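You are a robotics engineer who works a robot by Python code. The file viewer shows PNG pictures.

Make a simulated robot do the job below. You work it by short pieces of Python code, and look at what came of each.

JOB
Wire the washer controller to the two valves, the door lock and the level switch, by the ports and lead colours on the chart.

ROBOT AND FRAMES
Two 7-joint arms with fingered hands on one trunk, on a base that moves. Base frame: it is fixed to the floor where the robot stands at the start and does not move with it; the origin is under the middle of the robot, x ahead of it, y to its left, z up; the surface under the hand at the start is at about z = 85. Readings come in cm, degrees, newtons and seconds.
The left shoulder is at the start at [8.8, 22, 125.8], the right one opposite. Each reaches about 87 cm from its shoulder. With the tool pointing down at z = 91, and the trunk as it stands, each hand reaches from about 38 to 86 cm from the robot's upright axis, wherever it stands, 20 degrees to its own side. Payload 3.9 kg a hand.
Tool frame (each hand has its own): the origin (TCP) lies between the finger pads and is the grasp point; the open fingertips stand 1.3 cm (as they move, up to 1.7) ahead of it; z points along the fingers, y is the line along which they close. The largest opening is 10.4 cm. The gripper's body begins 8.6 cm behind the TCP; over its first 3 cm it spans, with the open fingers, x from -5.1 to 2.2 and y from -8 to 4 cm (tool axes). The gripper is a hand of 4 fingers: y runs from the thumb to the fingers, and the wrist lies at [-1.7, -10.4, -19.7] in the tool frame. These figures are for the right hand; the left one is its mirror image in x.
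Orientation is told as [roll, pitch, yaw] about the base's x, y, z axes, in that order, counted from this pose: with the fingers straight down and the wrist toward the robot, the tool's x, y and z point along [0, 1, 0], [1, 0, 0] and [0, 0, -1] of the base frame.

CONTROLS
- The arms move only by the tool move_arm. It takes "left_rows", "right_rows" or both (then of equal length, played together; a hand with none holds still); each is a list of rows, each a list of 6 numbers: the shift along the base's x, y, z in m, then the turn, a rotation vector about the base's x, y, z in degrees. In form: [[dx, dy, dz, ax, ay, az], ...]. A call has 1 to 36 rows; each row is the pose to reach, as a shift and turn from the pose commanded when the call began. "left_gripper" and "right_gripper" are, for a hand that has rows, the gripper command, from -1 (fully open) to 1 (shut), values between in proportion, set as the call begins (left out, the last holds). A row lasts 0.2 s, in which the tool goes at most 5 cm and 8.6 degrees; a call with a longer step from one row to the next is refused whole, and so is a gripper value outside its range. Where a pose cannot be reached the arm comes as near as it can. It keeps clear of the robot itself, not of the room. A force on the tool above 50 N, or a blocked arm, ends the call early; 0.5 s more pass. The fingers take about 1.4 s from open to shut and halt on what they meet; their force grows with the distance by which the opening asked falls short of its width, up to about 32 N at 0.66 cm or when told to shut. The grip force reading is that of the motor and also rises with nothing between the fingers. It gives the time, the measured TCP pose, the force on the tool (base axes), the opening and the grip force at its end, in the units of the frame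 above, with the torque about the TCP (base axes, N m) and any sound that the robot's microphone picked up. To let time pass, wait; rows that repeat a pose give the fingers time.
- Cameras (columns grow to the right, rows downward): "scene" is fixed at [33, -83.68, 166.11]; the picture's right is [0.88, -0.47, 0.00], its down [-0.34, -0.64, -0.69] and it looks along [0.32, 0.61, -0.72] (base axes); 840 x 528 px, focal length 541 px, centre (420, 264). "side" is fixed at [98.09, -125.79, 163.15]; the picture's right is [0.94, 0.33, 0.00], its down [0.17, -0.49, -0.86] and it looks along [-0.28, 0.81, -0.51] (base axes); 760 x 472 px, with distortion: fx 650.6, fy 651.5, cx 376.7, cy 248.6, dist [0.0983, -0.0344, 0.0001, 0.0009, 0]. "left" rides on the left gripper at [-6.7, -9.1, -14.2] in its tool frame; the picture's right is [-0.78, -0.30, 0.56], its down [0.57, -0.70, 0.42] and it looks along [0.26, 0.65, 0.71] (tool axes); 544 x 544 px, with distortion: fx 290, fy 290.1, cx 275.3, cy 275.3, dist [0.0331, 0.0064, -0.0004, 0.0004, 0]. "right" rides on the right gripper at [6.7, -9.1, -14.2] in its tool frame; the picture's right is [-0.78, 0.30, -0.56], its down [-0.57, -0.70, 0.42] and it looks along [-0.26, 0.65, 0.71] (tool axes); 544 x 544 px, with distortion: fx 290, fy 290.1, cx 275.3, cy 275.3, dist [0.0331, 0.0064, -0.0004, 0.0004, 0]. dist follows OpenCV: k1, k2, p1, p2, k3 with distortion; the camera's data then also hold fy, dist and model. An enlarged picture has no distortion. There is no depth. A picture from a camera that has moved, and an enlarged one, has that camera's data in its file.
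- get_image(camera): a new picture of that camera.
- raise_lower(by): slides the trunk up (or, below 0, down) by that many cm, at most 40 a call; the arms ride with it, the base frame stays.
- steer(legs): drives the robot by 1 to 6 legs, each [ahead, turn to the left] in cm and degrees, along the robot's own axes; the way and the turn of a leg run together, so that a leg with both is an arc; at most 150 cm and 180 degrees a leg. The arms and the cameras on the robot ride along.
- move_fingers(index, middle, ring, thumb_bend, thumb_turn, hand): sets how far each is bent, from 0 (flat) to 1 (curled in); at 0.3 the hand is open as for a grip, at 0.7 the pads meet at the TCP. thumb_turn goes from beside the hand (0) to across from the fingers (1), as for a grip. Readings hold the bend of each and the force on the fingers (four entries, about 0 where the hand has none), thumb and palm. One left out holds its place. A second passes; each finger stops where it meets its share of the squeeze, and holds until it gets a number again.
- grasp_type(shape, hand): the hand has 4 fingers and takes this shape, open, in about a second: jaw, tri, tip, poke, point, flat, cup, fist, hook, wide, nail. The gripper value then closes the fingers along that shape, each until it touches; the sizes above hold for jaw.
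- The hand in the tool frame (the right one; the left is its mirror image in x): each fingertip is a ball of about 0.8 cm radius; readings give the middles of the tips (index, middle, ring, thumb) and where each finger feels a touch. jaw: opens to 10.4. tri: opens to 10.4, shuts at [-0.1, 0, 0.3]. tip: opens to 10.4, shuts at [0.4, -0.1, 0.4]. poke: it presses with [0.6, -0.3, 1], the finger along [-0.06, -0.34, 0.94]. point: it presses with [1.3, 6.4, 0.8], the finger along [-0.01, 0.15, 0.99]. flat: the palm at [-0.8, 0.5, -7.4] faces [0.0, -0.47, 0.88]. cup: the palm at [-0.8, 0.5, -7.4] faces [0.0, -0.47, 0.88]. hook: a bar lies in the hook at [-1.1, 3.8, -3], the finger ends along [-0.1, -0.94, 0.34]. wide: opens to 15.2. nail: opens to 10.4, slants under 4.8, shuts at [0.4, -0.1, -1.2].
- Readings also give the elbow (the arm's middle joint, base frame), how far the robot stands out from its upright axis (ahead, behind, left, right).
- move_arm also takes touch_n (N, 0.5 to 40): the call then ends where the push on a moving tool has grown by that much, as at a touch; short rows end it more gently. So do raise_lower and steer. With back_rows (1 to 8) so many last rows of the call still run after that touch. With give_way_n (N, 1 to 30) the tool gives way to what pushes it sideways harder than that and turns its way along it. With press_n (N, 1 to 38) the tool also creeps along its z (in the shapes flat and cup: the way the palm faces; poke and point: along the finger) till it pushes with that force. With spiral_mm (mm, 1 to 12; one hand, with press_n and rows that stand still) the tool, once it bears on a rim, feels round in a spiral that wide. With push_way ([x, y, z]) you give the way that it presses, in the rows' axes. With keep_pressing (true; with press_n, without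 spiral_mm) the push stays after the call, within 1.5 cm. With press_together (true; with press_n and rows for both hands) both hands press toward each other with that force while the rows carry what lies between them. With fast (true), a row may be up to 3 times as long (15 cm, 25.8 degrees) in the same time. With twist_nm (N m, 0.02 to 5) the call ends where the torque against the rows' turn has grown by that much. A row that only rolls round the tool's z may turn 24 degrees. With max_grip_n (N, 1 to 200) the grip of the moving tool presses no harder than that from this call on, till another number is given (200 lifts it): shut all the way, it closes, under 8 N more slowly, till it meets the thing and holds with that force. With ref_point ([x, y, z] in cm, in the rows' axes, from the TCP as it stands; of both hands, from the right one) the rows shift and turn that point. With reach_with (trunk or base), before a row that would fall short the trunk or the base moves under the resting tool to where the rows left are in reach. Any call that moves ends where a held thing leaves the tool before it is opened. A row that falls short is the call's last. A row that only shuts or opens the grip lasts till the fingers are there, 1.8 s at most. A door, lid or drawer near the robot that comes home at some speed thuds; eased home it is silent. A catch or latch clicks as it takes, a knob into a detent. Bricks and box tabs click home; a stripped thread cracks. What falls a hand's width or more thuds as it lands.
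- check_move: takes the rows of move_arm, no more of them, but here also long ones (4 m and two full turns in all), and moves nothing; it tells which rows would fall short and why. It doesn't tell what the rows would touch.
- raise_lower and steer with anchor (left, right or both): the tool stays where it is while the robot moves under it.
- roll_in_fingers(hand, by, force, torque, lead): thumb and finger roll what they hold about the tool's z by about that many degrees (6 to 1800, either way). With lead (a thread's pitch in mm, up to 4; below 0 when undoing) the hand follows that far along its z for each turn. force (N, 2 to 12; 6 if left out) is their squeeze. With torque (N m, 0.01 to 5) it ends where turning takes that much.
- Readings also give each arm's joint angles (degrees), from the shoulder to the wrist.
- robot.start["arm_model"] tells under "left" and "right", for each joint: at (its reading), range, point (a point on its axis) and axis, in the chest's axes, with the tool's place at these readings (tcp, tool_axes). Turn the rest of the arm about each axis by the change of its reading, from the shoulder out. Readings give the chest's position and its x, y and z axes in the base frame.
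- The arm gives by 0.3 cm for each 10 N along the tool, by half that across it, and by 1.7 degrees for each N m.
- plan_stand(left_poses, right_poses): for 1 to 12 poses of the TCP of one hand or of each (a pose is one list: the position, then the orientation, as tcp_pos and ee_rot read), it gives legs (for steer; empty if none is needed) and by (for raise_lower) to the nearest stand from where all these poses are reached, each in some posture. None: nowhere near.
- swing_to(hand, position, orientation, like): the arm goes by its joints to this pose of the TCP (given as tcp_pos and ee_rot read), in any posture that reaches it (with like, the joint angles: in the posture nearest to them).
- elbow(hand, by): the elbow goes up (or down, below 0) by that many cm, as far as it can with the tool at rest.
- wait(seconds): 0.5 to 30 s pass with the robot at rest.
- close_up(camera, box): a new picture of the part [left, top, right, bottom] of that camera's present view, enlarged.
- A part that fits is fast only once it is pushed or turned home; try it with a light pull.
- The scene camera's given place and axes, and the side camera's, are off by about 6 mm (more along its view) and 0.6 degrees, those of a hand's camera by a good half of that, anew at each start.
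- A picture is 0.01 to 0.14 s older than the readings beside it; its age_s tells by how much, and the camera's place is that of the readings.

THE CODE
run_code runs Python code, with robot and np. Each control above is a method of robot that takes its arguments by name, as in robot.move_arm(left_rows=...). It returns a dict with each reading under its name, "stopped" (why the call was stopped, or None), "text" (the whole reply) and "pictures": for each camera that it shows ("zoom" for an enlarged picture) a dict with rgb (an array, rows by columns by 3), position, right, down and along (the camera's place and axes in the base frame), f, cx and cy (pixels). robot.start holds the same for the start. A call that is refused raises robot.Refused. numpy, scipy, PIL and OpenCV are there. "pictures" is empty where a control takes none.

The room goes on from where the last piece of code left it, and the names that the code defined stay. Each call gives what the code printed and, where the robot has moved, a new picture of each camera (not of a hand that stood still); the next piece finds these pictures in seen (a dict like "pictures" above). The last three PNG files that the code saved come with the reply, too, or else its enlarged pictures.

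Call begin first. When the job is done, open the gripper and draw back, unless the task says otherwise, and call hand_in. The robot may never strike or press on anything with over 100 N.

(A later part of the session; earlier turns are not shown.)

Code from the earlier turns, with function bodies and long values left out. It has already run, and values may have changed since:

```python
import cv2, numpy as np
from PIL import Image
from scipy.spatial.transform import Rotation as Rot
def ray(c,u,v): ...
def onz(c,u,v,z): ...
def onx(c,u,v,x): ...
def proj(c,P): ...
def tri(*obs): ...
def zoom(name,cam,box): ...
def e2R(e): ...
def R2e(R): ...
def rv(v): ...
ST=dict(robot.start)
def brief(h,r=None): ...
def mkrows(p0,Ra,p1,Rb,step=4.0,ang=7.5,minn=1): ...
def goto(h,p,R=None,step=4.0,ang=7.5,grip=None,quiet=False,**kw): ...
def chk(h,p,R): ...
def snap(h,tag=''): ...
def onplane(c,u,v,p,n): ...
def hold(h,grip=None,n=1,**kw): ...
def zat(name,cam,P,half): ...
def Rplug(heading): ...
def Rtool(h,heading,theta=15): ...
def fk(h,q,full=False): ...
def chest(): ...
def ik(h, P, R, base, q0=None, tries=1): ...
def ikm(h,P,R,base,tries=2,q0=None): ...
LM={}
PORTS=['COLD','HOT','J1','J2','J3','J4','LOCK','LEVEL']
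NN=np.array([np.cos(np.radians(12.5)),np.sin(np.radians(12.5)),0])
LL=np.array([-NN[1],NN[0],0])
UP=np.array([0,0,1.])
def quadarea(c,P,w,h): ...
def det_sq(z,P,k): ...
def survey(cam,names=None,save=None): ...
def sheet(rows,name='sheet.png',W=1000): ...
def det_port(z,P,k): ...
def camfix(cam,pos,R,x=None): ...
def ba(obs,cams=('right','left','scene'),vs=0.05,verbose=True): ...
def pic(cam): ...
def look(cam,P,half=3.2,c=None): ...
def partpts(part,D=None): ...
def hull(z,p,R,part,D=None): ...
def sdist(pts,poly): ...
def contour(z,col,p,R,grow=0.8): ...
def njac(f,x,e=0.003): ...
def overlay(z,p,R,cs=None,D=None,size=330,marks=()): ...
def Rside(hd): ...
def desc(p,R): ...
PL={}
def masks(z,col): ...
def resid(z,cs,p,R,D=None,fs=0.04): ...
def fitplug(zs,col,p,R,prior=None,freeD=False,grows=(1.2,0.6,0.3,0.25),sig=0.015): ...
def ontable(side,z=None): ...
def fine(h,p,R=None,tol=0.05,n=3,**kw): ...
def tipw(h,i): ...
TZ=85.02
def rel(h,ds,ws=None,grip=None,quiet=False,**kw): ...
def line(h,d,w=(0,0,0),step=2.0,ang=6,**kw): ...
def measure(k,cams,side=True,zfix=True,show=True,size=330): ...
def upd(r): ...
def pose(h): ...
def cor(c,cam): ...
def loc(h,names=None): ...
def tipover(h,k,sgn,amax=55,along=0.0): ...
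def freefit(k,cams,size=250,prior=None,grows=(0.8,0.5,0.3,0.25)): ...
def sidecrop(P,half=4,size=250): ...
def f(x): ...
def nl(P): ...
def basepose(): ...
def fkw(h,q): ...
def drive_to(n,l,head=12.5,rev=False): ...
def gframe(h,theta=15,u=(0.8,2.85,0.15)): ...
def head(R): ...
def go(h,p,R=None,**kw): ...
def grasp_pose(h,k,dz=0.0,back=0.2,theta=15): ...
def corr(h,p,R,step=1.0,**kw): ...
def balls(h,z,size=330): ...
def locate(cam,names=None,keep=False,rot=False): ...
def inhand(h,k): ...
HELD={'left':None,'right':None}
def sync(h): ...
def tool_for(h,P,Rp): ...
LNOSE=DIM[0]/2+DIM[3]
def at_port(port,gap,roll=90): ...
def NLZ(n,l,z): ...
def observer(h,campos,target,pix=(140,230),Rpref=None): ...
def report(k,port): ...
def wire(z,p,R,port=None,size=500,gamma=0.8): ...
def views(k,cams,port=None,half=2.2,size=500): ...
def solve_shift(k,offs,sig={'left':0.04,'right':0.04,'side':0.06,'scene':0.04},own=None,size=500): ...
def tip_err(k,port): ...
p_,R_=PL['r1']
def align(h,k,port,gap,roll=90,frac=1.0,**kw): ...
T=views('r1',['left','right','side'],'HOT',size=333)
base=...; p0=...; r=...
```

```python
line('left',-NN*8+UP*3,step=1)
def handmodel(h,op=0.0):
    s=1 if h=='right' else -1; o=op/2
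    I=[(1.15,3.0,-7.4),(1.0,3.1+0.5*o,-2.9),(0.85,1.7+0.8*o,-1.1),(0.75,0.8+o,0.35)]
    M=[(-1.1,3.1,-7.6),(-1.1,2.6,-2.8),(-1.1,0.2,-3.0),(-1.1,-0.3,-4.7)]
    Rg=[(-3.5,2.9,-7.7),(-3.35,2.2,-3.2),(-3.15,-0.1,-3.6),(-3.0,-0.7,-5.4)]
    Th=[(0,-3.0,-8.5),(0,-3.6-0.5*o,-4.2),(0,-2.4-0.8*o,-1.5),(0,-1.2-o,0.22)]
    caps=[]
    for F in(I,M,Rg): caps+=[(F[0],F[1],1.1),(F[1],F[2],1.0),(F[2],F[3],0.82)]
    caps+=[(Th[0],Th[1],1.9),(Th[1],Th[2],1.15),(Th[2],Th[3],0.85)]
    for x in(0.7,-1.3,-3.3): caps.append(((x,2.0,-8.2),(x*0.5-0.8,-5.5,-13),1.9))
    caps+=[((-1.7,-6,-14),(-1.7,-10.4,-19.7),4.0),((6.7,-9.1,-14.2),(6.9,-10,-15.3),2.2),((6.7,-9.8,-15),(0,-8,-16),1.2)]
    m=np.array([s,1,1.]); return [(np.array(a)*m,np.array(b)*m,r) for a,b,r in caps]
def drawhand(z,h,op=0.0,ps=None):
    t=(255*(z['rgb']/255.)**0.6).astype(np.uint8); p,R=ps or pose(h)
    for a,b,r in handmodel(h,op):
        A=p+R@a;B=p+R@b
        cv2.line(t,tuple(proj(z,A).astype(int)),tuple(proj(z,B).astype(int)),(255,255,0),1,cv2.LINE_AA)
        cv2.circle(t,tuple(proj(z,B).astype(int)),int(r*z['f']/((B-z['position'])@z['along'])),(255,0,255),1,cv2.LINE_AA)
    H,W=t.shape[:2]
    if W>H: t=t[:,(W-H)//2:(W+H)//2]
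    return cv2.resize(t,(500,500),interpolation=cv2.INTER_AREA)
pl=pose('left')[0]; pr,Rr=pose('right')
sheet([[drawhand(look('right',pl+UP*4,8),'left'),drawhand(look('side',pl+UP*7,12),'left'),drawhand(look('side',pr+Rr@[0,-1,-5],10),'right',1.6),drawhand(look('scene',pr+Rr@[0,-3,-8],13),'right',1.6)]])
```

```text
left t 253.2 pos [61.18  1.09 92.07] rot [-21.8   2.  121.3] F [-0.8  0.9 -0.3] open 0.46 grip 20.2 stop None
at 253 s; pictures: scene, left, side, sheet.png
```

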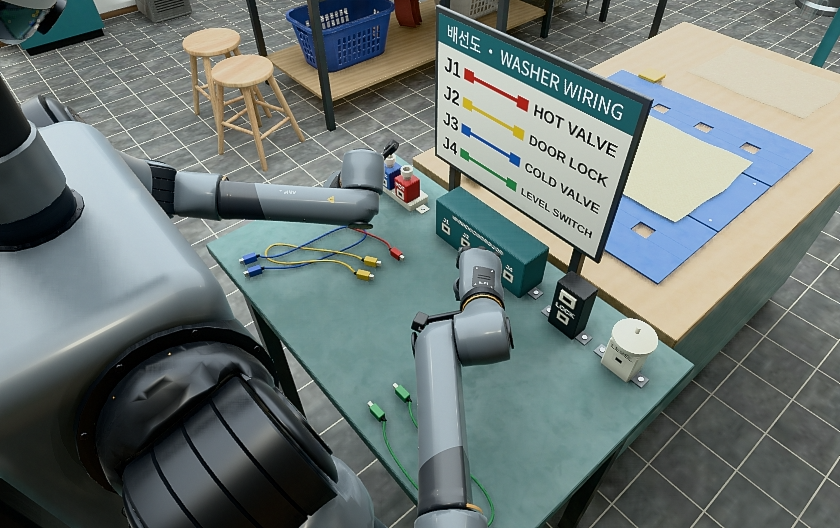

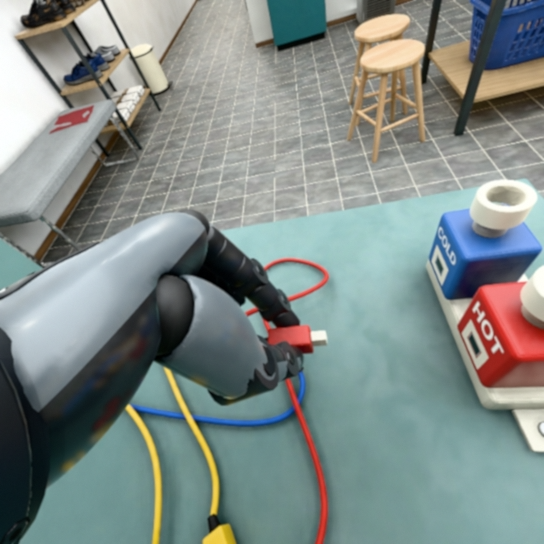

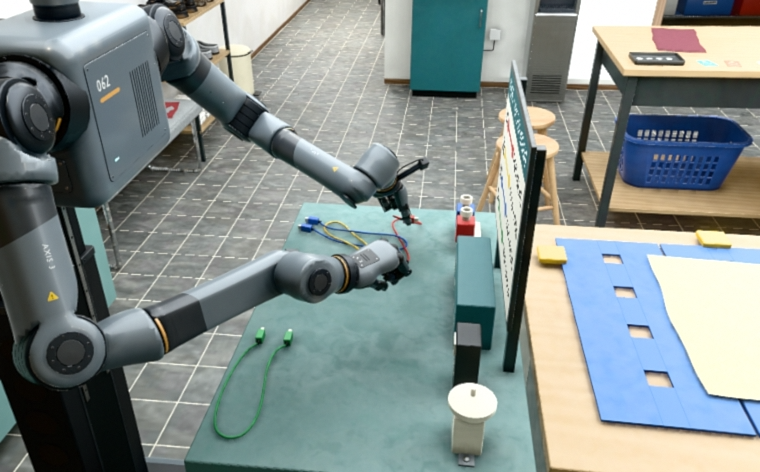

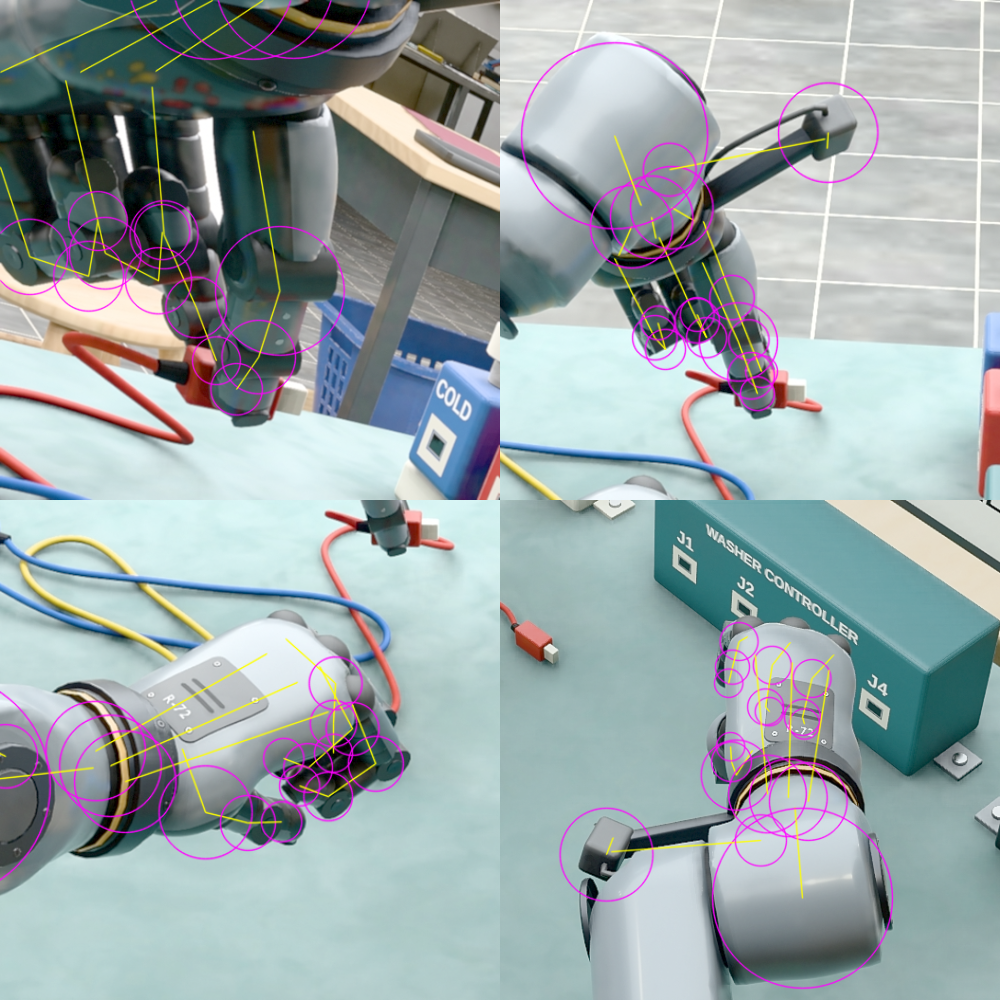

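```python
def handmodel(h,op=0.0):
    s=1 if h=='right' else -1; o=op/2
    I=[(1.15,3.0,-7.4),(1.0,3.2+0.5*o,-2.9),(0.85,1.7+0.8*o,-1.1),(0.75,0.8+o,0.35)]
    M=[(-1.1,3.1,-7.6),(-1.1,3.0,-2.9),(-1.1,0.4,-2.8),(-1.1,-0.3,-4.7)]
    Rg=[(-3.5,2.9,-7.7),(-3.35,2.8,-3.2),(-3.15,0.2,-3.4),(-3.0,-0.7,-5.4)]
    Th=[(0,-3.0,-8.5),(0,-3.7-0.5*o,-4.2),(0,-2.5-0.8*o,-1.4),(0,-1.25-o,0.22)]
    caps=[]
    for F in(I,M,Rg): caps+=[(F[0],F[1],1.15),(F[1],F[2],1.0),(F[2],F[3],0.85)]
    caps+=[(Th[0],Th[1],1.7),(Th[1],Th[2],1.15),(Th[2],Th[3],0.88)]
    for x in(0.7,-1.3,-3.3): caps.append(((x,2.0,-8.2),(x*0.5-0.8,-5.5,-13),1.9))
    caps+=[((-1.7,-6,-14),(-1.7,-10.4,-19.7),4.2),((6.7,-9.1,-14.2),(6.9,-10,-15.3),2.0),((6.7,-9.8,-15),(0,-8,-16),1.2)]
    m=np.array([s,1,1.]); return [(np.array(a)*m,np.array(b)*m,r) for a,b,r in caps]
def spheres(h,op=0.0):
    P=[];Rr=[];I=[]
    for i,(a,b,r) in enumerate(handmodel(h,op)):
        n=int(np.linalg.norm(b-a)/(0.4*r))+2
        for t in np.linspace(0,1,n): P.append(a+(b-a)*t);Rr.append(r);I.append(i)
    return np.array(P),np.array(Rr),np.array(I)
UU=(0.75,2.3,0.13)
PC0={'right':np.array([0.38,-0.2,0.3]),'left':np.array([-0.38,-0.2,0.3])}
def grasp_rel(h,theta,sig,along,rollq):
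    # tool pose in the plug frame; rollq: roll (deg) of the hand's 'up' from plug +z about the nose
    G=gframe(h,theta,UU); Rp=rv([rollq,0,0])@rv([0,0,0 if sig>0 else 180])@G.T
    return np.array([along,0,0.])-Rp@PC0[h],Rp
def clear(hA,pA,opA,hB,pB,opB):
    a,ra,ia=spheres(hA,opA); b,rb,ib=spheres(hB,opB)
    D=np.linalg.norm((pA[0]+a@pA[1].T)[:,None]-(pB[0]+b@pB[1].T)[None],axis=2)-ra[:,None]-rb[None]
    i,j=np.unravel_index(D.argmin(),D.shape); return D.min(),ia[i],ib[j]
for thB in (30,45):
  for sig,thA in [(-1,15),(-1,25),(1,0),(1,-20),(1,-35)]:
    out=[]
    for rq in (90,-90):
        A=grasp_rel('right',thA,sig,0.6,rq); B=grasp_rel('left',thB,1,-0.45,0)
        cs=[clear('right',A,oa,'left',B,ob) for oa,ob in((0,1.6),(0,0.3),(1.2,0.3))]
        out.append([(round(c[0],2),int(c[1]),int(c[2])) for c in cs])
    print(thB,sig,thA,[[(float(a),b,c) for a,b,c in o] for o in out])
```

```text
30 -1 15 [[(0.29, 1, 10), (0.17, 1, 10), (0.41, 1, 10)], [(0.5, 10, 1), (0.2, 2, 2), (0.36, 10, 1)]]
30 -1 25 [[(0.46, 2, 11), (0.18, 2, 11), (0.52, 11, 11)], [(0.56, 11, 11), (0.2, 2, 2), (0.5, 11, 2)]]
30 1 0 [[(-0.73, 4, 11), (-0.54, 4, 10), (-0.54, 4, 10)], [(-1.6, 3, 1), (-1.54, 3, 1), (-1.54, 3, 1)]]
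30 1 -20 [[(-0.43, 4, 11), (-0.08, 4, 10), (-0.08, 4, 10)], [(-0.57, 6, 0), (-0.32, 6, 0), (-0.32, 6, 0)]]
30 1 -35 [[(0.04, 7, 10), (0.18, 11, 11), (0.49, 2, 11)], [(0.45, 6, 0), (0.2, 11, 2), (0.48, 2, 2)]]
45 -1 15 [[(0.37, 2, 11), (0.18, 2, 11), (0.53, 11, 11)], [(0.56, 11, 11), (0.2, 2, 2), (0.52, 11, 2)]]
45 -1 25 [[(0.44, 2, 11), (0.18, 2, 11), (0.52, 11, 11)], [(0.56, 11, 11), (0.2, 2, 2), (0.51, 11, 2)]]
45 1 0 [[(-0.84, 4, 11), (-0.67, 4, 10), (-0.67, 4, 10)], [(-1.52, 6, 0), (-1.38, 6, 0), (-1.38, 6, 0)]]
45 1 -20 [[(-0.44, 7, 10), (-0.05, 7, 10), (-0.05, 7, 10)], [(-0.67, 6, 0), (-0.44, 6, 0), (-0.44, 6, 0)]]
45 1 -35 [[(0.15, 7, 10), (0.18, 11, 11), (0.5, 2, 11)], [(0.51, 4, 2), (0.2, 11, 2), (0.49, 2, 2)]]
at 253 s; pictures: none, as the robot has not moved
```

```python
THB=42
def tool_from(h,P,Rp,rel_): return P+Rp@rel_[0],Rp@rel_[1]
b=basepose()
for h in('left','right'):
    for k in PORTS:
        P,Rp=at_port(k,0,0); p,R=tool_from(h,P,Rp,grasp_rel(h,THB,1,-0.45,0))
        m,q=ikm(h,p,R,b,tries=1); 
        if m>-3: print(h,k,round(m,1),q.round(0))
PL['r1n']=(NLZ(61,-34,85.82),Rside(-70))
for h in('right','left'):
  for k in('r1n','r2','y1','y2','b1','b2','g1','g2'):
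    p,R=tool_from(h,PL[k][0],rv([0,0,head(PL[k][1])]),grasp_rel(h,15,-1,0.6,0))
    m,q=ikm(h,p,R,b,q0=[30,40,-30,90,30,-70,50])
    if m>-3: print('A',h,k,round(m,1),q.round(0))
```

```text
left COLD 34.0 [ 13.  13.  -2.  70. -31. -64. 138.]
left HOT 29.6 [ 13.   9.  -7.  72. -35. -69. 142.]
left J1 18.2 [ 17.  -2. -19.  67. -42. -79. 154.]
left J2 13.1 [ 20.  -6. -22.  61. -44. -82. 159.]
left J3 7.4 [ 25. -12. -25.  53. -44. -84. 165.]
left J4 0.4 [ 33. -18. -26.  40. -43. -85. 172.]
right LOCK 6.8 [ 26. -12. -26.  52. -44. -85. 165.]
right LEVEL 17.7 [ 18.  -2. -19.  66. -42. -79. 154.]
A right r1n 31.9 [ 53.   9. -90.  69.  15. -58. 115.]
A right r2 6.7 [  67.  -16. -108.   39.   39.  -51.  123.]
A right y1 17.2 [  63.   -6. -101.   56.   27.  -42.  104.]
A right y2 24.2 [ 58.   1. -98.  69.  18. -49. 107.]
A right g1 38.6 [ 67.  20. -95.  84. 109. -76. -89.]
A right g2 42.1 [ 65.  23. -96.  95. 103. -73. -80.]
A left r1n -1.6 [  64.    7.  -69.   21.   91.  -98. -127.]
A left r2 -0.9 [  62.   15.  -72.   21.   91. -100. -137.]
A left y1 31.6 [  63.   40.  -90.   53.  123.  -83. -110.]
A left y2 36.3 [  60.   47.  -87.   70.  119.  -79. -102.]
A left b1 26.2 [-38.  32. -11. 118. -17. -76. 125.]
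A left b2 22.6 [-39.  39. -19. 121. -18. -79. 134.]
A left g1 33.6 [ -9.  22. -63. 110. -33. -71.  95.]
A left g2 30.4 [-17.  24. -66. 114. -41. -70.  97.]
at 253 s; pictures: none, as the robot has not moved
```

```python
def arm_sph(h,q):
    P,R,pts=fkw(h,q); out=[]
    for a,b_,r in((pts[1],pts[3],6),(pts[3],pts[5],4.5)):
        for t in np.linspace(0,1,8): out.append(np.r_[a+(b_-a)*t,r])
    a,ra,_=spheres(h,1.0); return np.array(out),np.c_[P+a@R.T,ra]
def env_clear(S):
    X=np.stack([S[:,:3]@NN,S[:,:3]@LL,S[:,2]],1); r=S[:,3]; d=[]
    for lo,hi in[((31.5,-79.5,80),(82,6.5,TZ)),((71.5,-49.5,85),(79,-23.8,94.7)),((71.2,-16,85),(78,-2,96)),((71.5,-62.5,85),(76,-55.5,97.5)),((70.5,-75.5,85),(78,-66.5,97)),((79,-66,85),(82,-17,130))]:
        d.append((np.linalg.norm(np.maximum(np.maximum(np.array(lo)-X,X-hi),0),axis=1)-r).min())
    return np.array(d)
def mind(A,B): return (np.linalg.norm(A[:,None,:3]-B[None,:,:3],axis=2)-A[:,None,3]-B[None,:,3]).min()
def eval_ho(hA,hB,P,psi,rho,rq,pitch=0,qA=[40,30,-50,90,20,-60,90],qB=[20,40,-30,100,10,-70,90]):
    Rp=rv([0,0,psi])@rv([0,pitch,0])@rv([rho,0,0]); b=basepose()
    pA=tool_from(hA,P,Rp,grasp_rel(hA,15,-1,0.6,rq)); pB=tool_from(hB,P,Rp,grasp_rel(hB,THB,1,-0.45,0))
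    mA,qa=ikm(hA,*pA,b,q0=qA); mB,qb=ikm(hB,*pB,b,q0=qB)
    aA,sA=arm_sph(hA,qa); aB,sB=arm_sph(hB,qb)
    print('psi',psi,'rho',rho,'rq',rq,'m',round(mA),round(mB),qa.round(0),qb.round(0),'env',env_clear(np.vstack([aA,sA])).min().round(1),env_clear(np.vstack([aB,sB])).min().round(1),'arm',round(min(mind(aA,aB),mind(aA,sB),mind(sA,aB)),1))
    return pA,pB
for psi in(-77,-55,-35):
    for rho,rq in((-45,90),(-25,90),(45,-90),(25,-90)):
        eval_ho('right','left',NLZ(56,-36,97),psi,rho,rq)
```

```text
psi -77 rho -45 rq 90 m 32 34 [ 21.   9. -75.  80. -64. -72. 126.] [ 27.  49. -36. 102.  74. -81.  82.] env 10.0 9.3 arm 14.4
psi -77 rho -25 rq 90 m 27 29 [ 17.   4. -69.  62. -95. -73. 145.] [ 10.  45. -27. 115.  52. -72.  77.] env 5.1 9.9 arm 14.4
psi -77 rho 45 rq -90 m 34 40 [ 72.  12. -78.  69.  81. -81.  93.] [-22.  18. -20. 104. -17.  10.  69.] env 8.7 9.9 arm 14.0
psi -77 rho 25 rq -90 m -1 34 [ 77. -10. -68.  21.  92. -94.  68.] [-11.  47. -33. 110. -35. -13. 121.] env 6.9 10.5 arm 14.0
psi -55 rho -45 rq 90 m 43 31 [ 16.  20. -66.  87. -72. -41. 127.] [ 15.  47. -29. 113.  62. -79. 105.] env 10.0 9.5 arm 14.4
psi -55 rho -25 rq 90 m 12 23 [ 24.  19. -74.  72. -98. -57. 160.] [  1.  33. -23. 121.  30. -78.  96.] env 5.1 9.9 arm 14.5
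psi -55 rho 45 rq -90 m 29 8 [ 80.   6. -86.  59.  91. -78.  68.] [-12.  39. -40. 101. -90. -42. 164.] env 8.3 9.9 arm 14.0
psi -55 rho 25 rq -90 m -3 31 [ 80. -13. -75.  21.  91. -96.  50.] [-18.  29. -32. 113. -50. -33. 123.] env 8.5 10.5 arm 12.2
psi -35 rho -45 rq 90 m 31 24 [  1.   8. -44.  88. -42.   0.  72.] [  6.  40. -25. 120.  46. -81. 124.] env 10.0 9.5 arm 14.4
psi -35 rho -25 rq 90 m 30 21 [  2.   7. -47.  83.  13.  24.  17.] [ -4.  23. -25. 123.  10. -83. 113.] env 5.2 9.9 arm 14.4
psi -35 rho 45 rq -90 m 22 21 [ 85.  -1. -91.  48.  97. -77.  46.] [-13.  22. -41.  97. -88. -60. 151.] env 7.7 9.9 arm 14.0
psi -35 rho 25 rq -90 m -5 35 [ 82. -16. -82.  21.  91. -95.  35.] [-16.  20. -39. 109. -62. -56. 133.] env 9.2 10.5 arm 8.8
at 253 s; pictures: none, as the robot has not moved
```

```python
def refit(h,cams,sp=0.15,sr=4,size=333,show=True):
    k=HELD[h][0]; p_,R_=sync(h)
    T=freefit(k,cams,size=size,prior=lambda p,R:np.r_[(p-p_)/sp,np.degrees(Rot.from_matrix(R@R_.T).as_rotvec())/sr]*2)
    i=[z['cam'] for z in freefit.zs].index(h); q,Q=inhand(h,k); q=q+pose(h)[1].T@fitplug.sh[i]
    HELD[h]=(k,q,Q); print('in hand',q)
    if show: sheet([T])
    return T
go('right',NLZ(52,-62,104),e2R([0,0,25]),grip=0.45)
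k,q,Q=HELD['left']; HELD['left']=(k,q,rv(np.array(gframe('left')[:,1])*5.6)@Q)
p,R=tool_for('left',NLZ(60,-22,91),Rside(-30)); go('left',p,R,step=1.5,ang=5)
p,R=tool_for('left',NLZ(60,-33,89),Rside(-68)); go('left',p,R,step=1.5,ang=5)
loc('left'); refit('left',['left','scene','side','right'],size=250)
```

```text
right t 255.2 pos [ 64.37 -49.24 104.12] rot [ 0.   0.  24.9] F [ 0.1 -0.7  0.2] open 2.68 grip 0.1 stop None
   q [7.1, 37.5, -34.7, 135.5, 12.9, -84.8, 40.1]
left t 257.6 pos [62.63 -8.14 90.97] rot [-22.3   2.9  80.4] F [-0.2 -0.4  0.1] open 0.46 grip 19.5 stop None
   q [12.8, 53.0, -49.6, 109.0, 3.1, -78.5, 134.6]
left t 259.7 pos [ 65.7  -18.46  89.14] rot [-21.8   2.9  43.1] F [ 0.  -0.4  0.1] open 0.45 grip 19.6 stop None
   q [19.8, 53.5, -60.2, 106.8, 3.3, -55.3, 113.5]
left ['COLD', 'HOT', 'J1', 'J2', 'J3', 'J4'] offset [ 0.   -0.12  0.03] res 0.01
r1 pos [ 65.89 -19.02  88.88] head -68.9 pitch -1.9 roll 92.2 [ 0.01  0.03  0.02  0.01 -0.02 -0.01 -0.04 -0.03 -0.02  0.    0.    0.  ]
in hand [-0.3  -0.12  0.42]
at 260 s; pictures: scene, right, left, side, sheet.png
```

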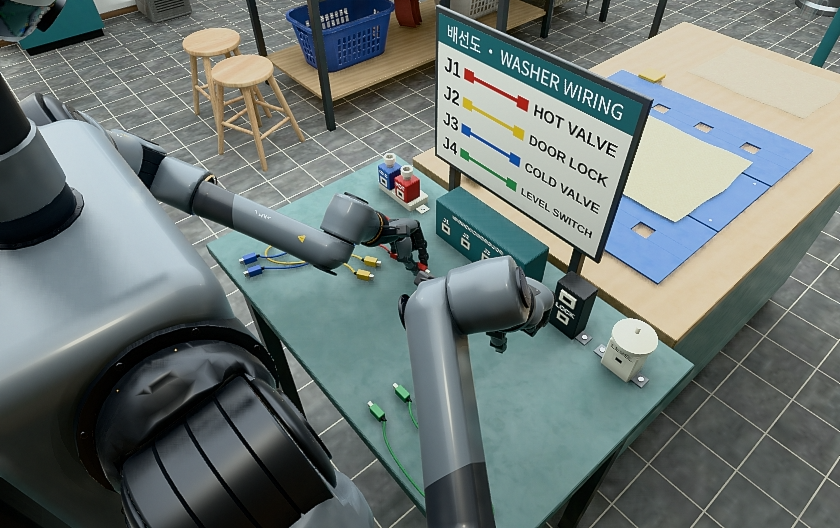

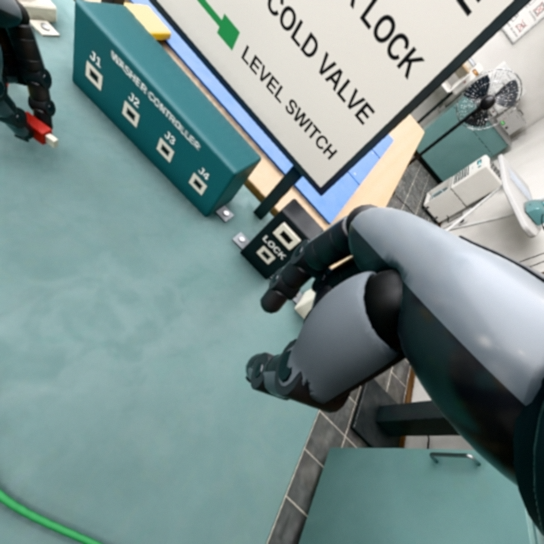

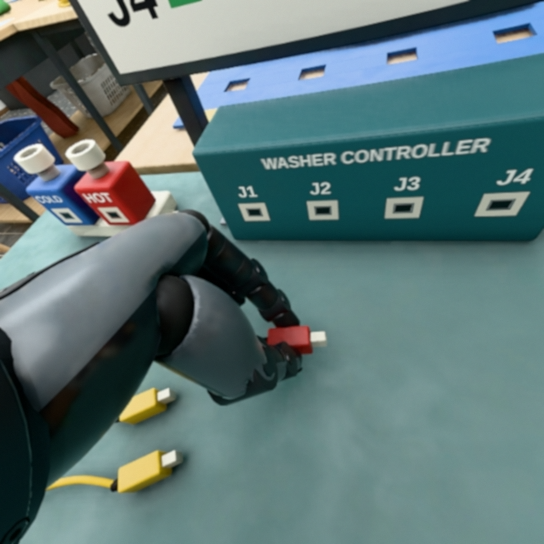

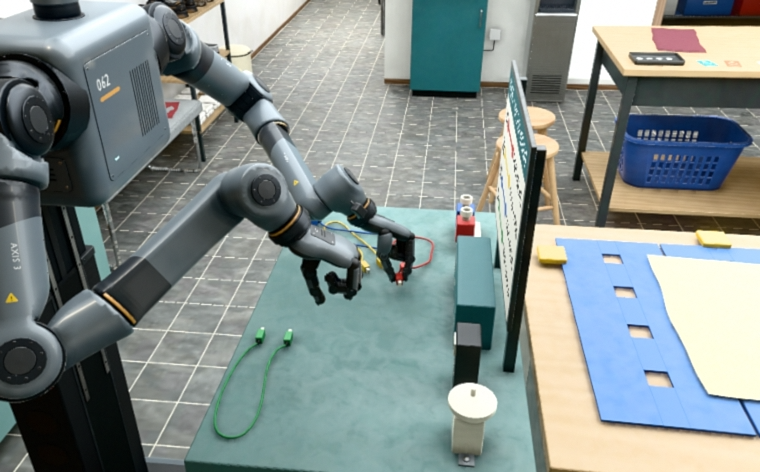

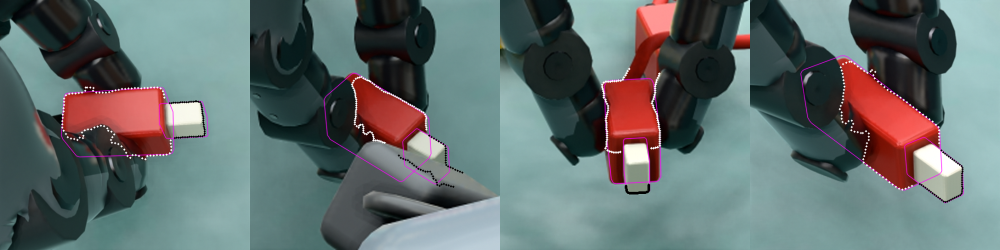

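```python
def putdown(h,k,lift=6):
    p,R=sync(h); line(h,[0,0,TZ+0.8+0.5-p[2]],step=0.7,touch_n=4)
    line(h,[0,0,-1.0],step=0.08,touch_n=2.0); p,R=sync(h)
    hold(h,0.45); hold(h,n=2); HELD[h]=None
    line(h,[0,0,lift],step=1)
    PL[k]=(np.r_[p[:2],TZ+0.8],Rside(head(R)))
putdown('left','r1')
LPARK=(NLZ(52,-12,103),e2R([0,0,0]))
go('left',*LPARK)
loc('left'); T=[]
for k in('r1','r2'): measure(k,['scene','left'],show=False,size=250); T.append(measure.tiles)
sheet(T)
```

```text
left t 261.2 pos [ 65.72 -18.45  86.54] rot [-21.8   2.9  43.1] F [0.3 0.2 0.3] open 0.45 grip 19.5 stop None
left t 263.0 pos [ 65.77 -18.58  86.22] rot [-21.8   2.9  43.1] F [ 0.  -0.6  0.5] open 0.46 grip 20.5 stop stopped in row 7 (left hand): the force on the tool changed by as much as was asked; the commanded pose now lies on the row's line, as far along as the tool got
left t 266.6 pos [ 65.67 -18.61  92.35] rot [-21.8   2.7  43.2] F [-0.5 -0.6 -0.3] open 3.12 grip 0.0 stop None
left t 268.5 pos [ 53.1   -0.29 103.2 ] rot [-0.4  0.2 -0.2] F [-0.6 -0.6 -0.1] open 3.12 grip 0.1 stop None
   q [17.1, 112.6, -56.7, 128.5, 39.3, -15.0, 59.5]
left ['bL', 'gL', 'gR', 'J1', 'J2', 'J3', 'J4'] offset [ 0.01 -0.09  0.04] res 0.07
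r1 ['scene', 'left'] pos [ 65.88 -18.8   85.82] head -57.4 pitch 0.0 roll 90.2 n,l 60.25 -32.62 [-0.02  0.02  0.    0.01 -0.03 -0.  ]
r2 ['scene', 'left'] pos [ 64.45 -10.6   85.82] head -58.2 pitch 0.0 roll 89.9 n,l 60.63 -24.3 [-0.    0.01  0.01 -0.   -0.03 -0.01]
at 268 s; pictures: scene, left, side, sheet.png
```

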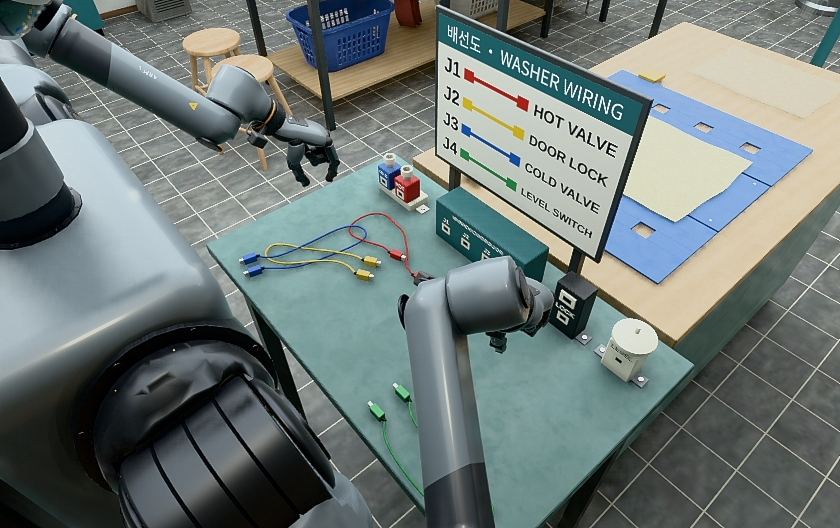

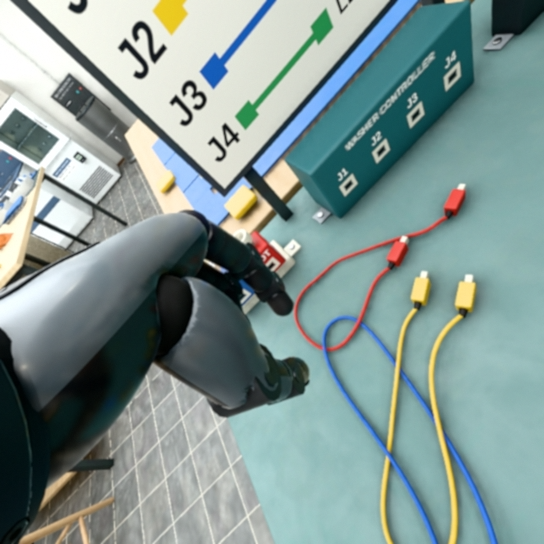

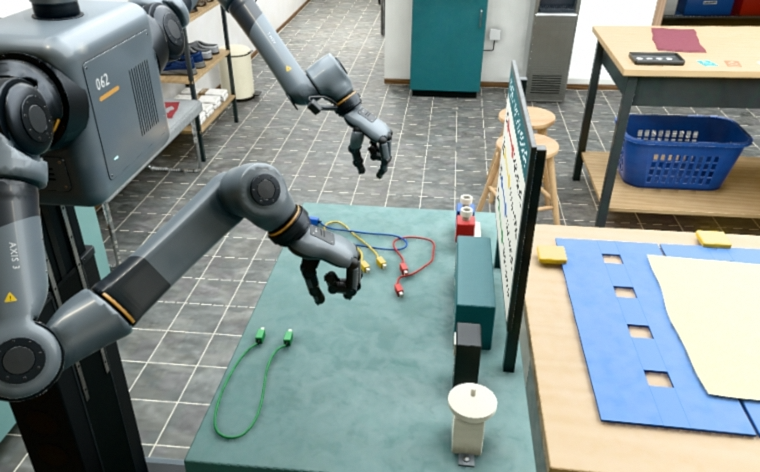

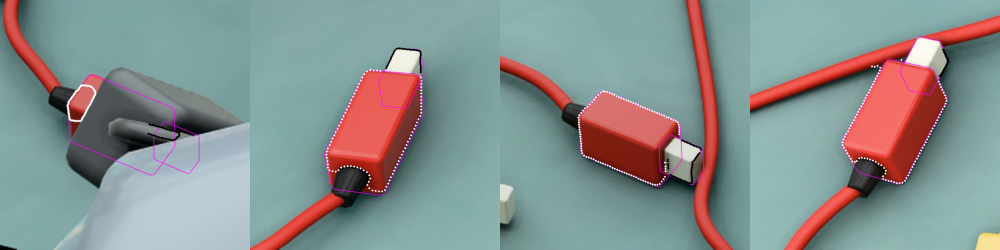

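```python
r=upd(robot.elbow(hand='left',by=-18)); print(r['stopped'],ST['left_joint angles'],ST['left_elbow'])
def poseA(h,k,dz=0.0,along=0.55,theta=15):
    p,R=PL[k]; P=np.r_[p[:2],TZ+1.0+dz]
    return tool_from(h,P,rv([0,0,head(R)]),grasp_rel(h,theta,-1,along,0))
p,R=poseA('right','r1',10); print(chk('right',p,R)[:120]); go('right',p,R,grip=0.45)
p,R=poseA('right','r1',3); go('right',p,R,step=2)
loc('right'); measure('r1',['right'],size=333,show=False); T=measure.tiles
loc('left'); sheet([T,[overlay(balls('right',look('left',PL['r1'][0]+UP*1.5,4)),*PL['r1'])]])
```

```text
None [35.7, 112.4, -75.3, 129.5, 39.9, -16.0, 57.6] [14.15, 3.73, 142.87]
every row is in reach
right fingertips at the last pose, as now bent (base frame): [[68.3, -18.3, 96.0], [66.8, -22.0, 1
right t 272.1 pos [ 66.5  -19.8   96.22] rot [14.9  1.8 14.5] F [-0.2  0.2  1. ] open 2.68 grip 0.0 stop None
   q [39.7, 6.6, -61.7, 83.3, 8.3, -69.3, 78.4]
right t 273.5 pos [ 66.37 -19.42  89.14] rot [15.4  1.6 14.4] F [ 0.  -0.4  0.3] open 2.68 grip 0.1 stop None
   q [37.4, 4.3, -65.9, 72.0, 4.2, -58.3, 82.3]
right ['gR', 'HOT', 'J1'] offset [ 0.07  0.11 -0.11] res 0.03
r1 ['right'] pos [ 65.88 -18.8   85.82] head -57.1 pitch -0.0 roll 90.1 n,l 60.25 -32.61 [-0. -0. -0.]
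left ['bL', 'gL', 'gR', 'J1', 'J2'] offset [ 0.02  0.04 -0.11] res 0.01
Traceback (most recent call last):
  File "code59", line 9, in <module>
    loc('left'); sheet([T,[overlay(balls('right',look('left',PL['r1'][0]+UP*1.5,4)),*PL['r1'])]])
                 ~~~~~^^^^^^^^^^^^^^^^^^^^^^^^^^^^^^^^^^^^^^^^^^^^^^^^^^^^^^^^^^^^^^^^^^^^^^^^^^^
  File "code13", line 74, in sheet
    Image.fromarray(np.vstack([np.hstack(l+[np.zeros((l[0].shape[0],W-sum(t.shape[1] for t in l),3),np.uint8)]) for l in out if l])).save(name)
                               ~~~~~~~~~^^^^^^^^^^^^^^^^^^^^^^^^^^^^^^^^^^^^^^^^^^^^^^^^^^^^^^^^^^^^^^^^^^^^^^^
ValueError: all the input array dimensions except for the concatenation axis must match exactly, but along dimension 0, the array at index 0 has size 333 and the array at index 1 has size 330
at 273 s; pictures: scene, right, side, 960_zoom.png, 961_zoom.png, 963_zoom.png
```

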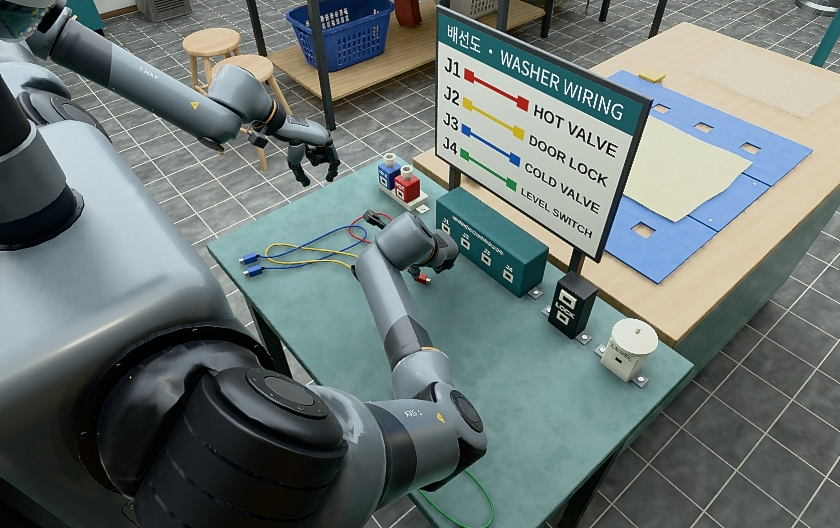

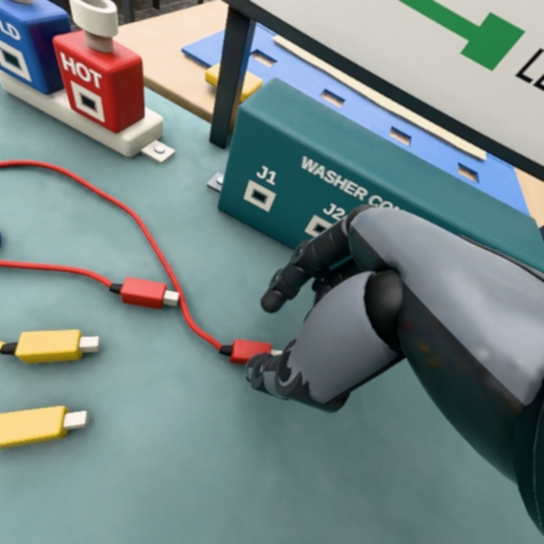

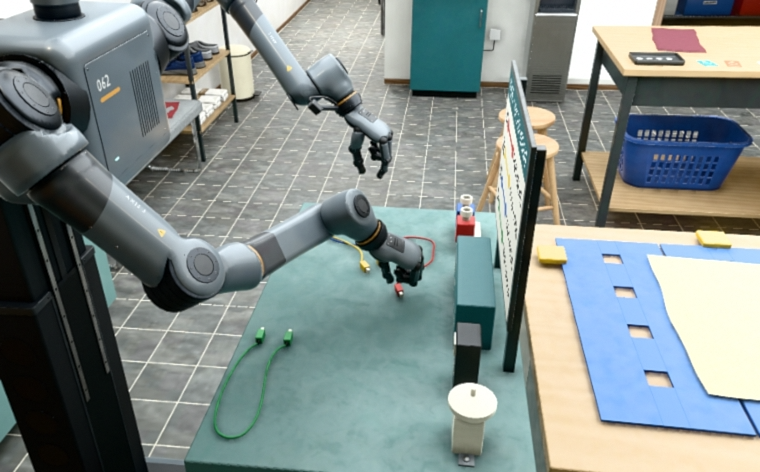

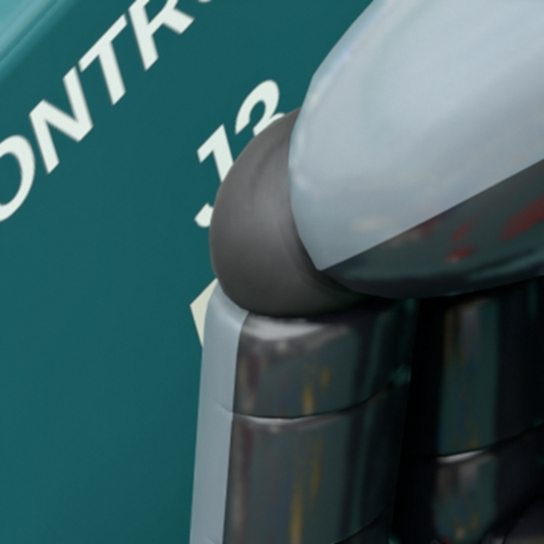

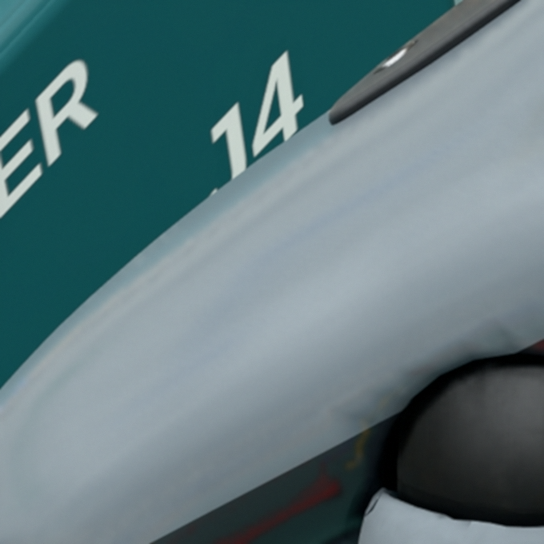

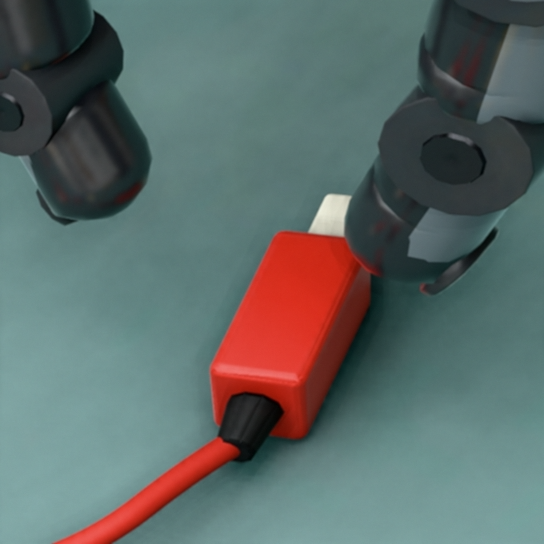

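```python
def sheet(rows,name='sheet.png',W=1000):
    out=[];ln=[];w=0
    for t in [t for r in rows for t in r]:
        if w+t.shape[1]>W+2: out.append(ln);ln=[];w=0
        ln.append(t);w+=t.shape[1]
    out.append(ln); ims=[]
    Wm=max(sum(t.shape[1] for t in l) for l in out)
    for l in out:
        if not l: continue
        im=np.zeros((max(t.shape[0] for t in l),Wm,3),np.uint8); x=0
        for t in l: im[:t.shape[0],x:x+t.shape[1]]=t; x+=t.shape[1]
        ims.append(im)
    Image.fromarray(np.vstack(ims)).save(name)
def closeA(h,k,theta=15,along=0.55,force=14,lift=3.0):
    p,R=poseA(h,k,0.45,along,theta); r=corr(h,p,R,step=0.7,touch_n=4)
    if r['stopped']: return False
    r=line(h,[0,0,-0.9],step=0.07,touch_n=2.0); print(ST[h+'_touch'])
    line(h,[0,0,0.06],quiet=True)
    hold(h,1.0,max_grip_n=force); hold(h,n=3); print(ST[h+'_finger forces'],ST[h+'_fingertips'])
    A=grasp_rel(h,theta,-1,along,0); Q=A[1].T; q=-Q@(A[0]+[0,0,0.2]); HELD[h]=(k,q,Q@rv([90,0,0]))
    line(h,[0,0,lift],step=0.6); print(ST[h+'_finger forces'])
    return True
closeA('right','r1')
loc('right'); loc('left'); refit('right',['right','left','scene'],size=333)
```

```text
right t 274.8 pos [ 66.56 -19.91  86.76] rot [15.4  1.6 14.4] F [-0.3  0.7  0.4] open 2.68 grip 0.1 stop None
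right t 277.2 pos [ 66.61 -19.93  86.28] rot [15.4  1.6 14.4] F [-0.2 -0.3  0.8] open 2.74 grip 0.1 stop stopped in row 9 (right hand): the force on the tool changed by as much as was asked; the commanded pose now lies on the row's line, as far along as the tool got
[None, None, None, [-0.67, -2.47, 1.16]]
[13.2, 0.0, 0.1, 0.0, 13.1, 0.0] [[0.67, 0.77, 0.37], [-1.13, -0.15, -5.68], [-2.98, -0.48, -6.4], [-0.22, -1.47, 0.17]]
right t 281.5 pos [ 66.47 -19.91  89.32] rot [15.4  1.5 14.5] F [-0.5  0.1  1.1] open 0.63 grip 14.2 stop None
[13.7, 0.0, 0.1, 0.0, 13.7, 0.0]
right ['gR', 'HOT', 'J1', 'J2'] offset [ 0.05  0.08 -0.12] res 0.02
left ['bL', 'gL', 'gR', 'J1', 'J2'] offset [ 0.01  0.02 -0.11] res 0.01
r1 pos [ 65.78 -18.84  88.95] head -48.7 pitch 0.5 roll 91.5 [-0.01 -0.01 -0.01  0.01 -0.02 -0.   -0.01  0.01  0.  ]
in hand [ 1.03 -0.48  0.56]
at 281 s; pictures: scene, right, side, sheet.png
```

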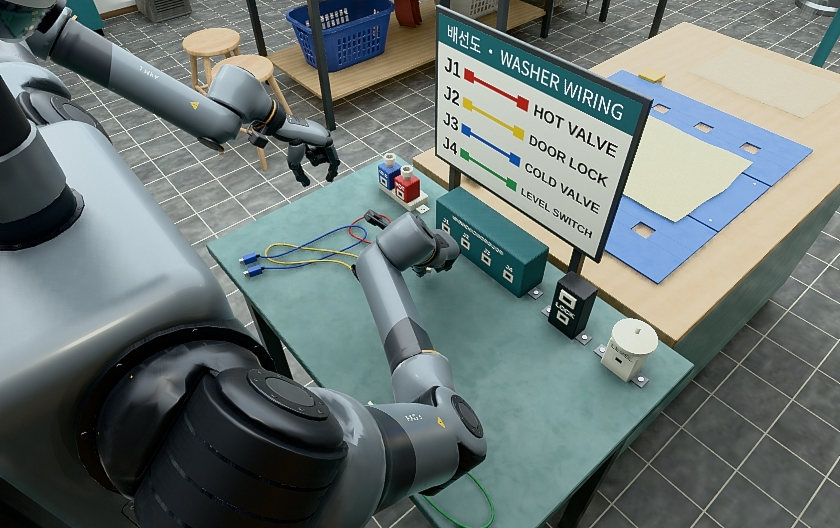

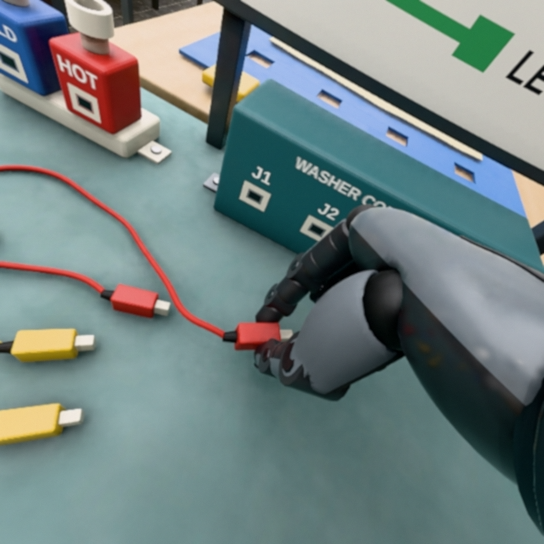

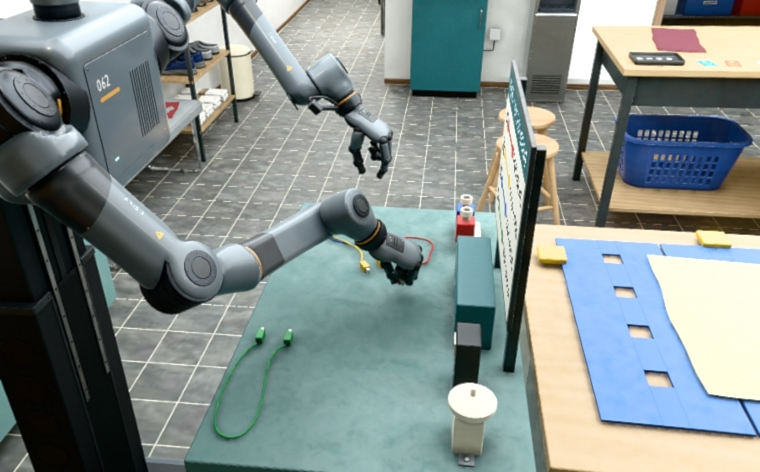

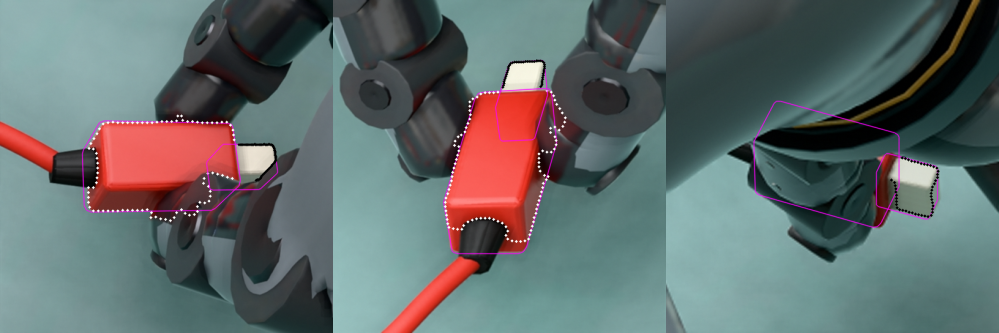

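```python
UU=(0.9,2.25,0.15)
k,q,Q=HELD['right']; HELD['right']=(k,q,Q@rv([180,0,0]))
def HO(psi,rho): return rv([0,0,psi])@rv([rho,0,0])
p,R=tool_for('right',NLZ(56,-35,97),HO(-62,-45)); print(chk('right',p,R)[:200])
go('right',pose('right')[0]+UP*4,None,step=2); go('right',p,R,step=1.5,ang=5)
sync('right'); print(desc(*PL['r1']))
def poseB(h,k,back=0.0,along=-0.45,theta=None):
    rel_=grasp_rel(h,theta or THB,1,along,0); p,R=tool_from(h,*PL[k],rel_)
    d=R[:,2]*0.6-PL[k][1][:,2]*0.4; d/=np.linalg.norm(d)
    return p-d*back,R
for bk in(0,0.5,1,2,3,5):
    print(bk,clear('right',pose('right'),0.1,'left',poseB('left','r1',bk),1.7))
p,R=poseB('left','r1',12); m,q=ikm('left',p,R,basepose(),q0=[20,45,-30,105,60,-80,95]); print(m,q,nl(p),R2e(R))
print(chk('left',p,R)[:300])
```

```text
every row is in reach
right fingertips at the last pose, as now bent (base frame): [[63.2, -22.6, 97.9], [59.7, -27.4, 100.3], [59.6, -29.4, 99.7], [61.6, -23.2, 96.3]]
right t 282.3 pos [ 66.56 -19.85  93.37] rot [15.4  1.5 14.5] F [-0.1  0.3 -0.4] open 0.63 grip 13.9 stop None
   q [37.3, 5.8, -62.5, 80.0, 5.5, -65.1, 79.0]
right t 284.7 pos [ 62.55 -23.39  96.97] rot [ 37.6 -36.6  -5.9] F [-0.7  0.5 -0.9] open 0.63 grip 14.2 stop None
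   q [20.5, 14.2, -73.4, 84.1, -64.0, -60.7, 130.6]
pos [ 62.18 -22.19  96.83] head -61.8 pitch -0.0 roll -45.2
0 (np.float64(0.42702021755958863), np.int64(2), np.int64(11))
0.5 (np.float64(0.3807414905335532), np.int64(2), np.int64(11))
1 (np.float64(0.41651123627063213), np.int64(1), np.int64(11))
2 (np.float64(0.7553932460601817), np.int64(1), np.int64(11))
3 (np.float64(1.3783172442906735), np.int64(1), np.int64(11))
5 (np.float64(2.9941871272362306), np.int64(1), np.int64(11))
36.46618183140636 [ 36.86  65.98 -38.63 100.65  90.16 -78.53  94.29] [ 61.29 -27.25 104.74] [-18.36  53.36  59.96]
every row is in reach
left fingertips at the last pose, as now bent (base frame): [[67.2, -12.9, 103.1], [65.1, -9.6, 107.6], [63.3, -8.6, 108.0], [65.0, -14.8, 106.6]]
at 285 s; pictures: scene, right, side
```

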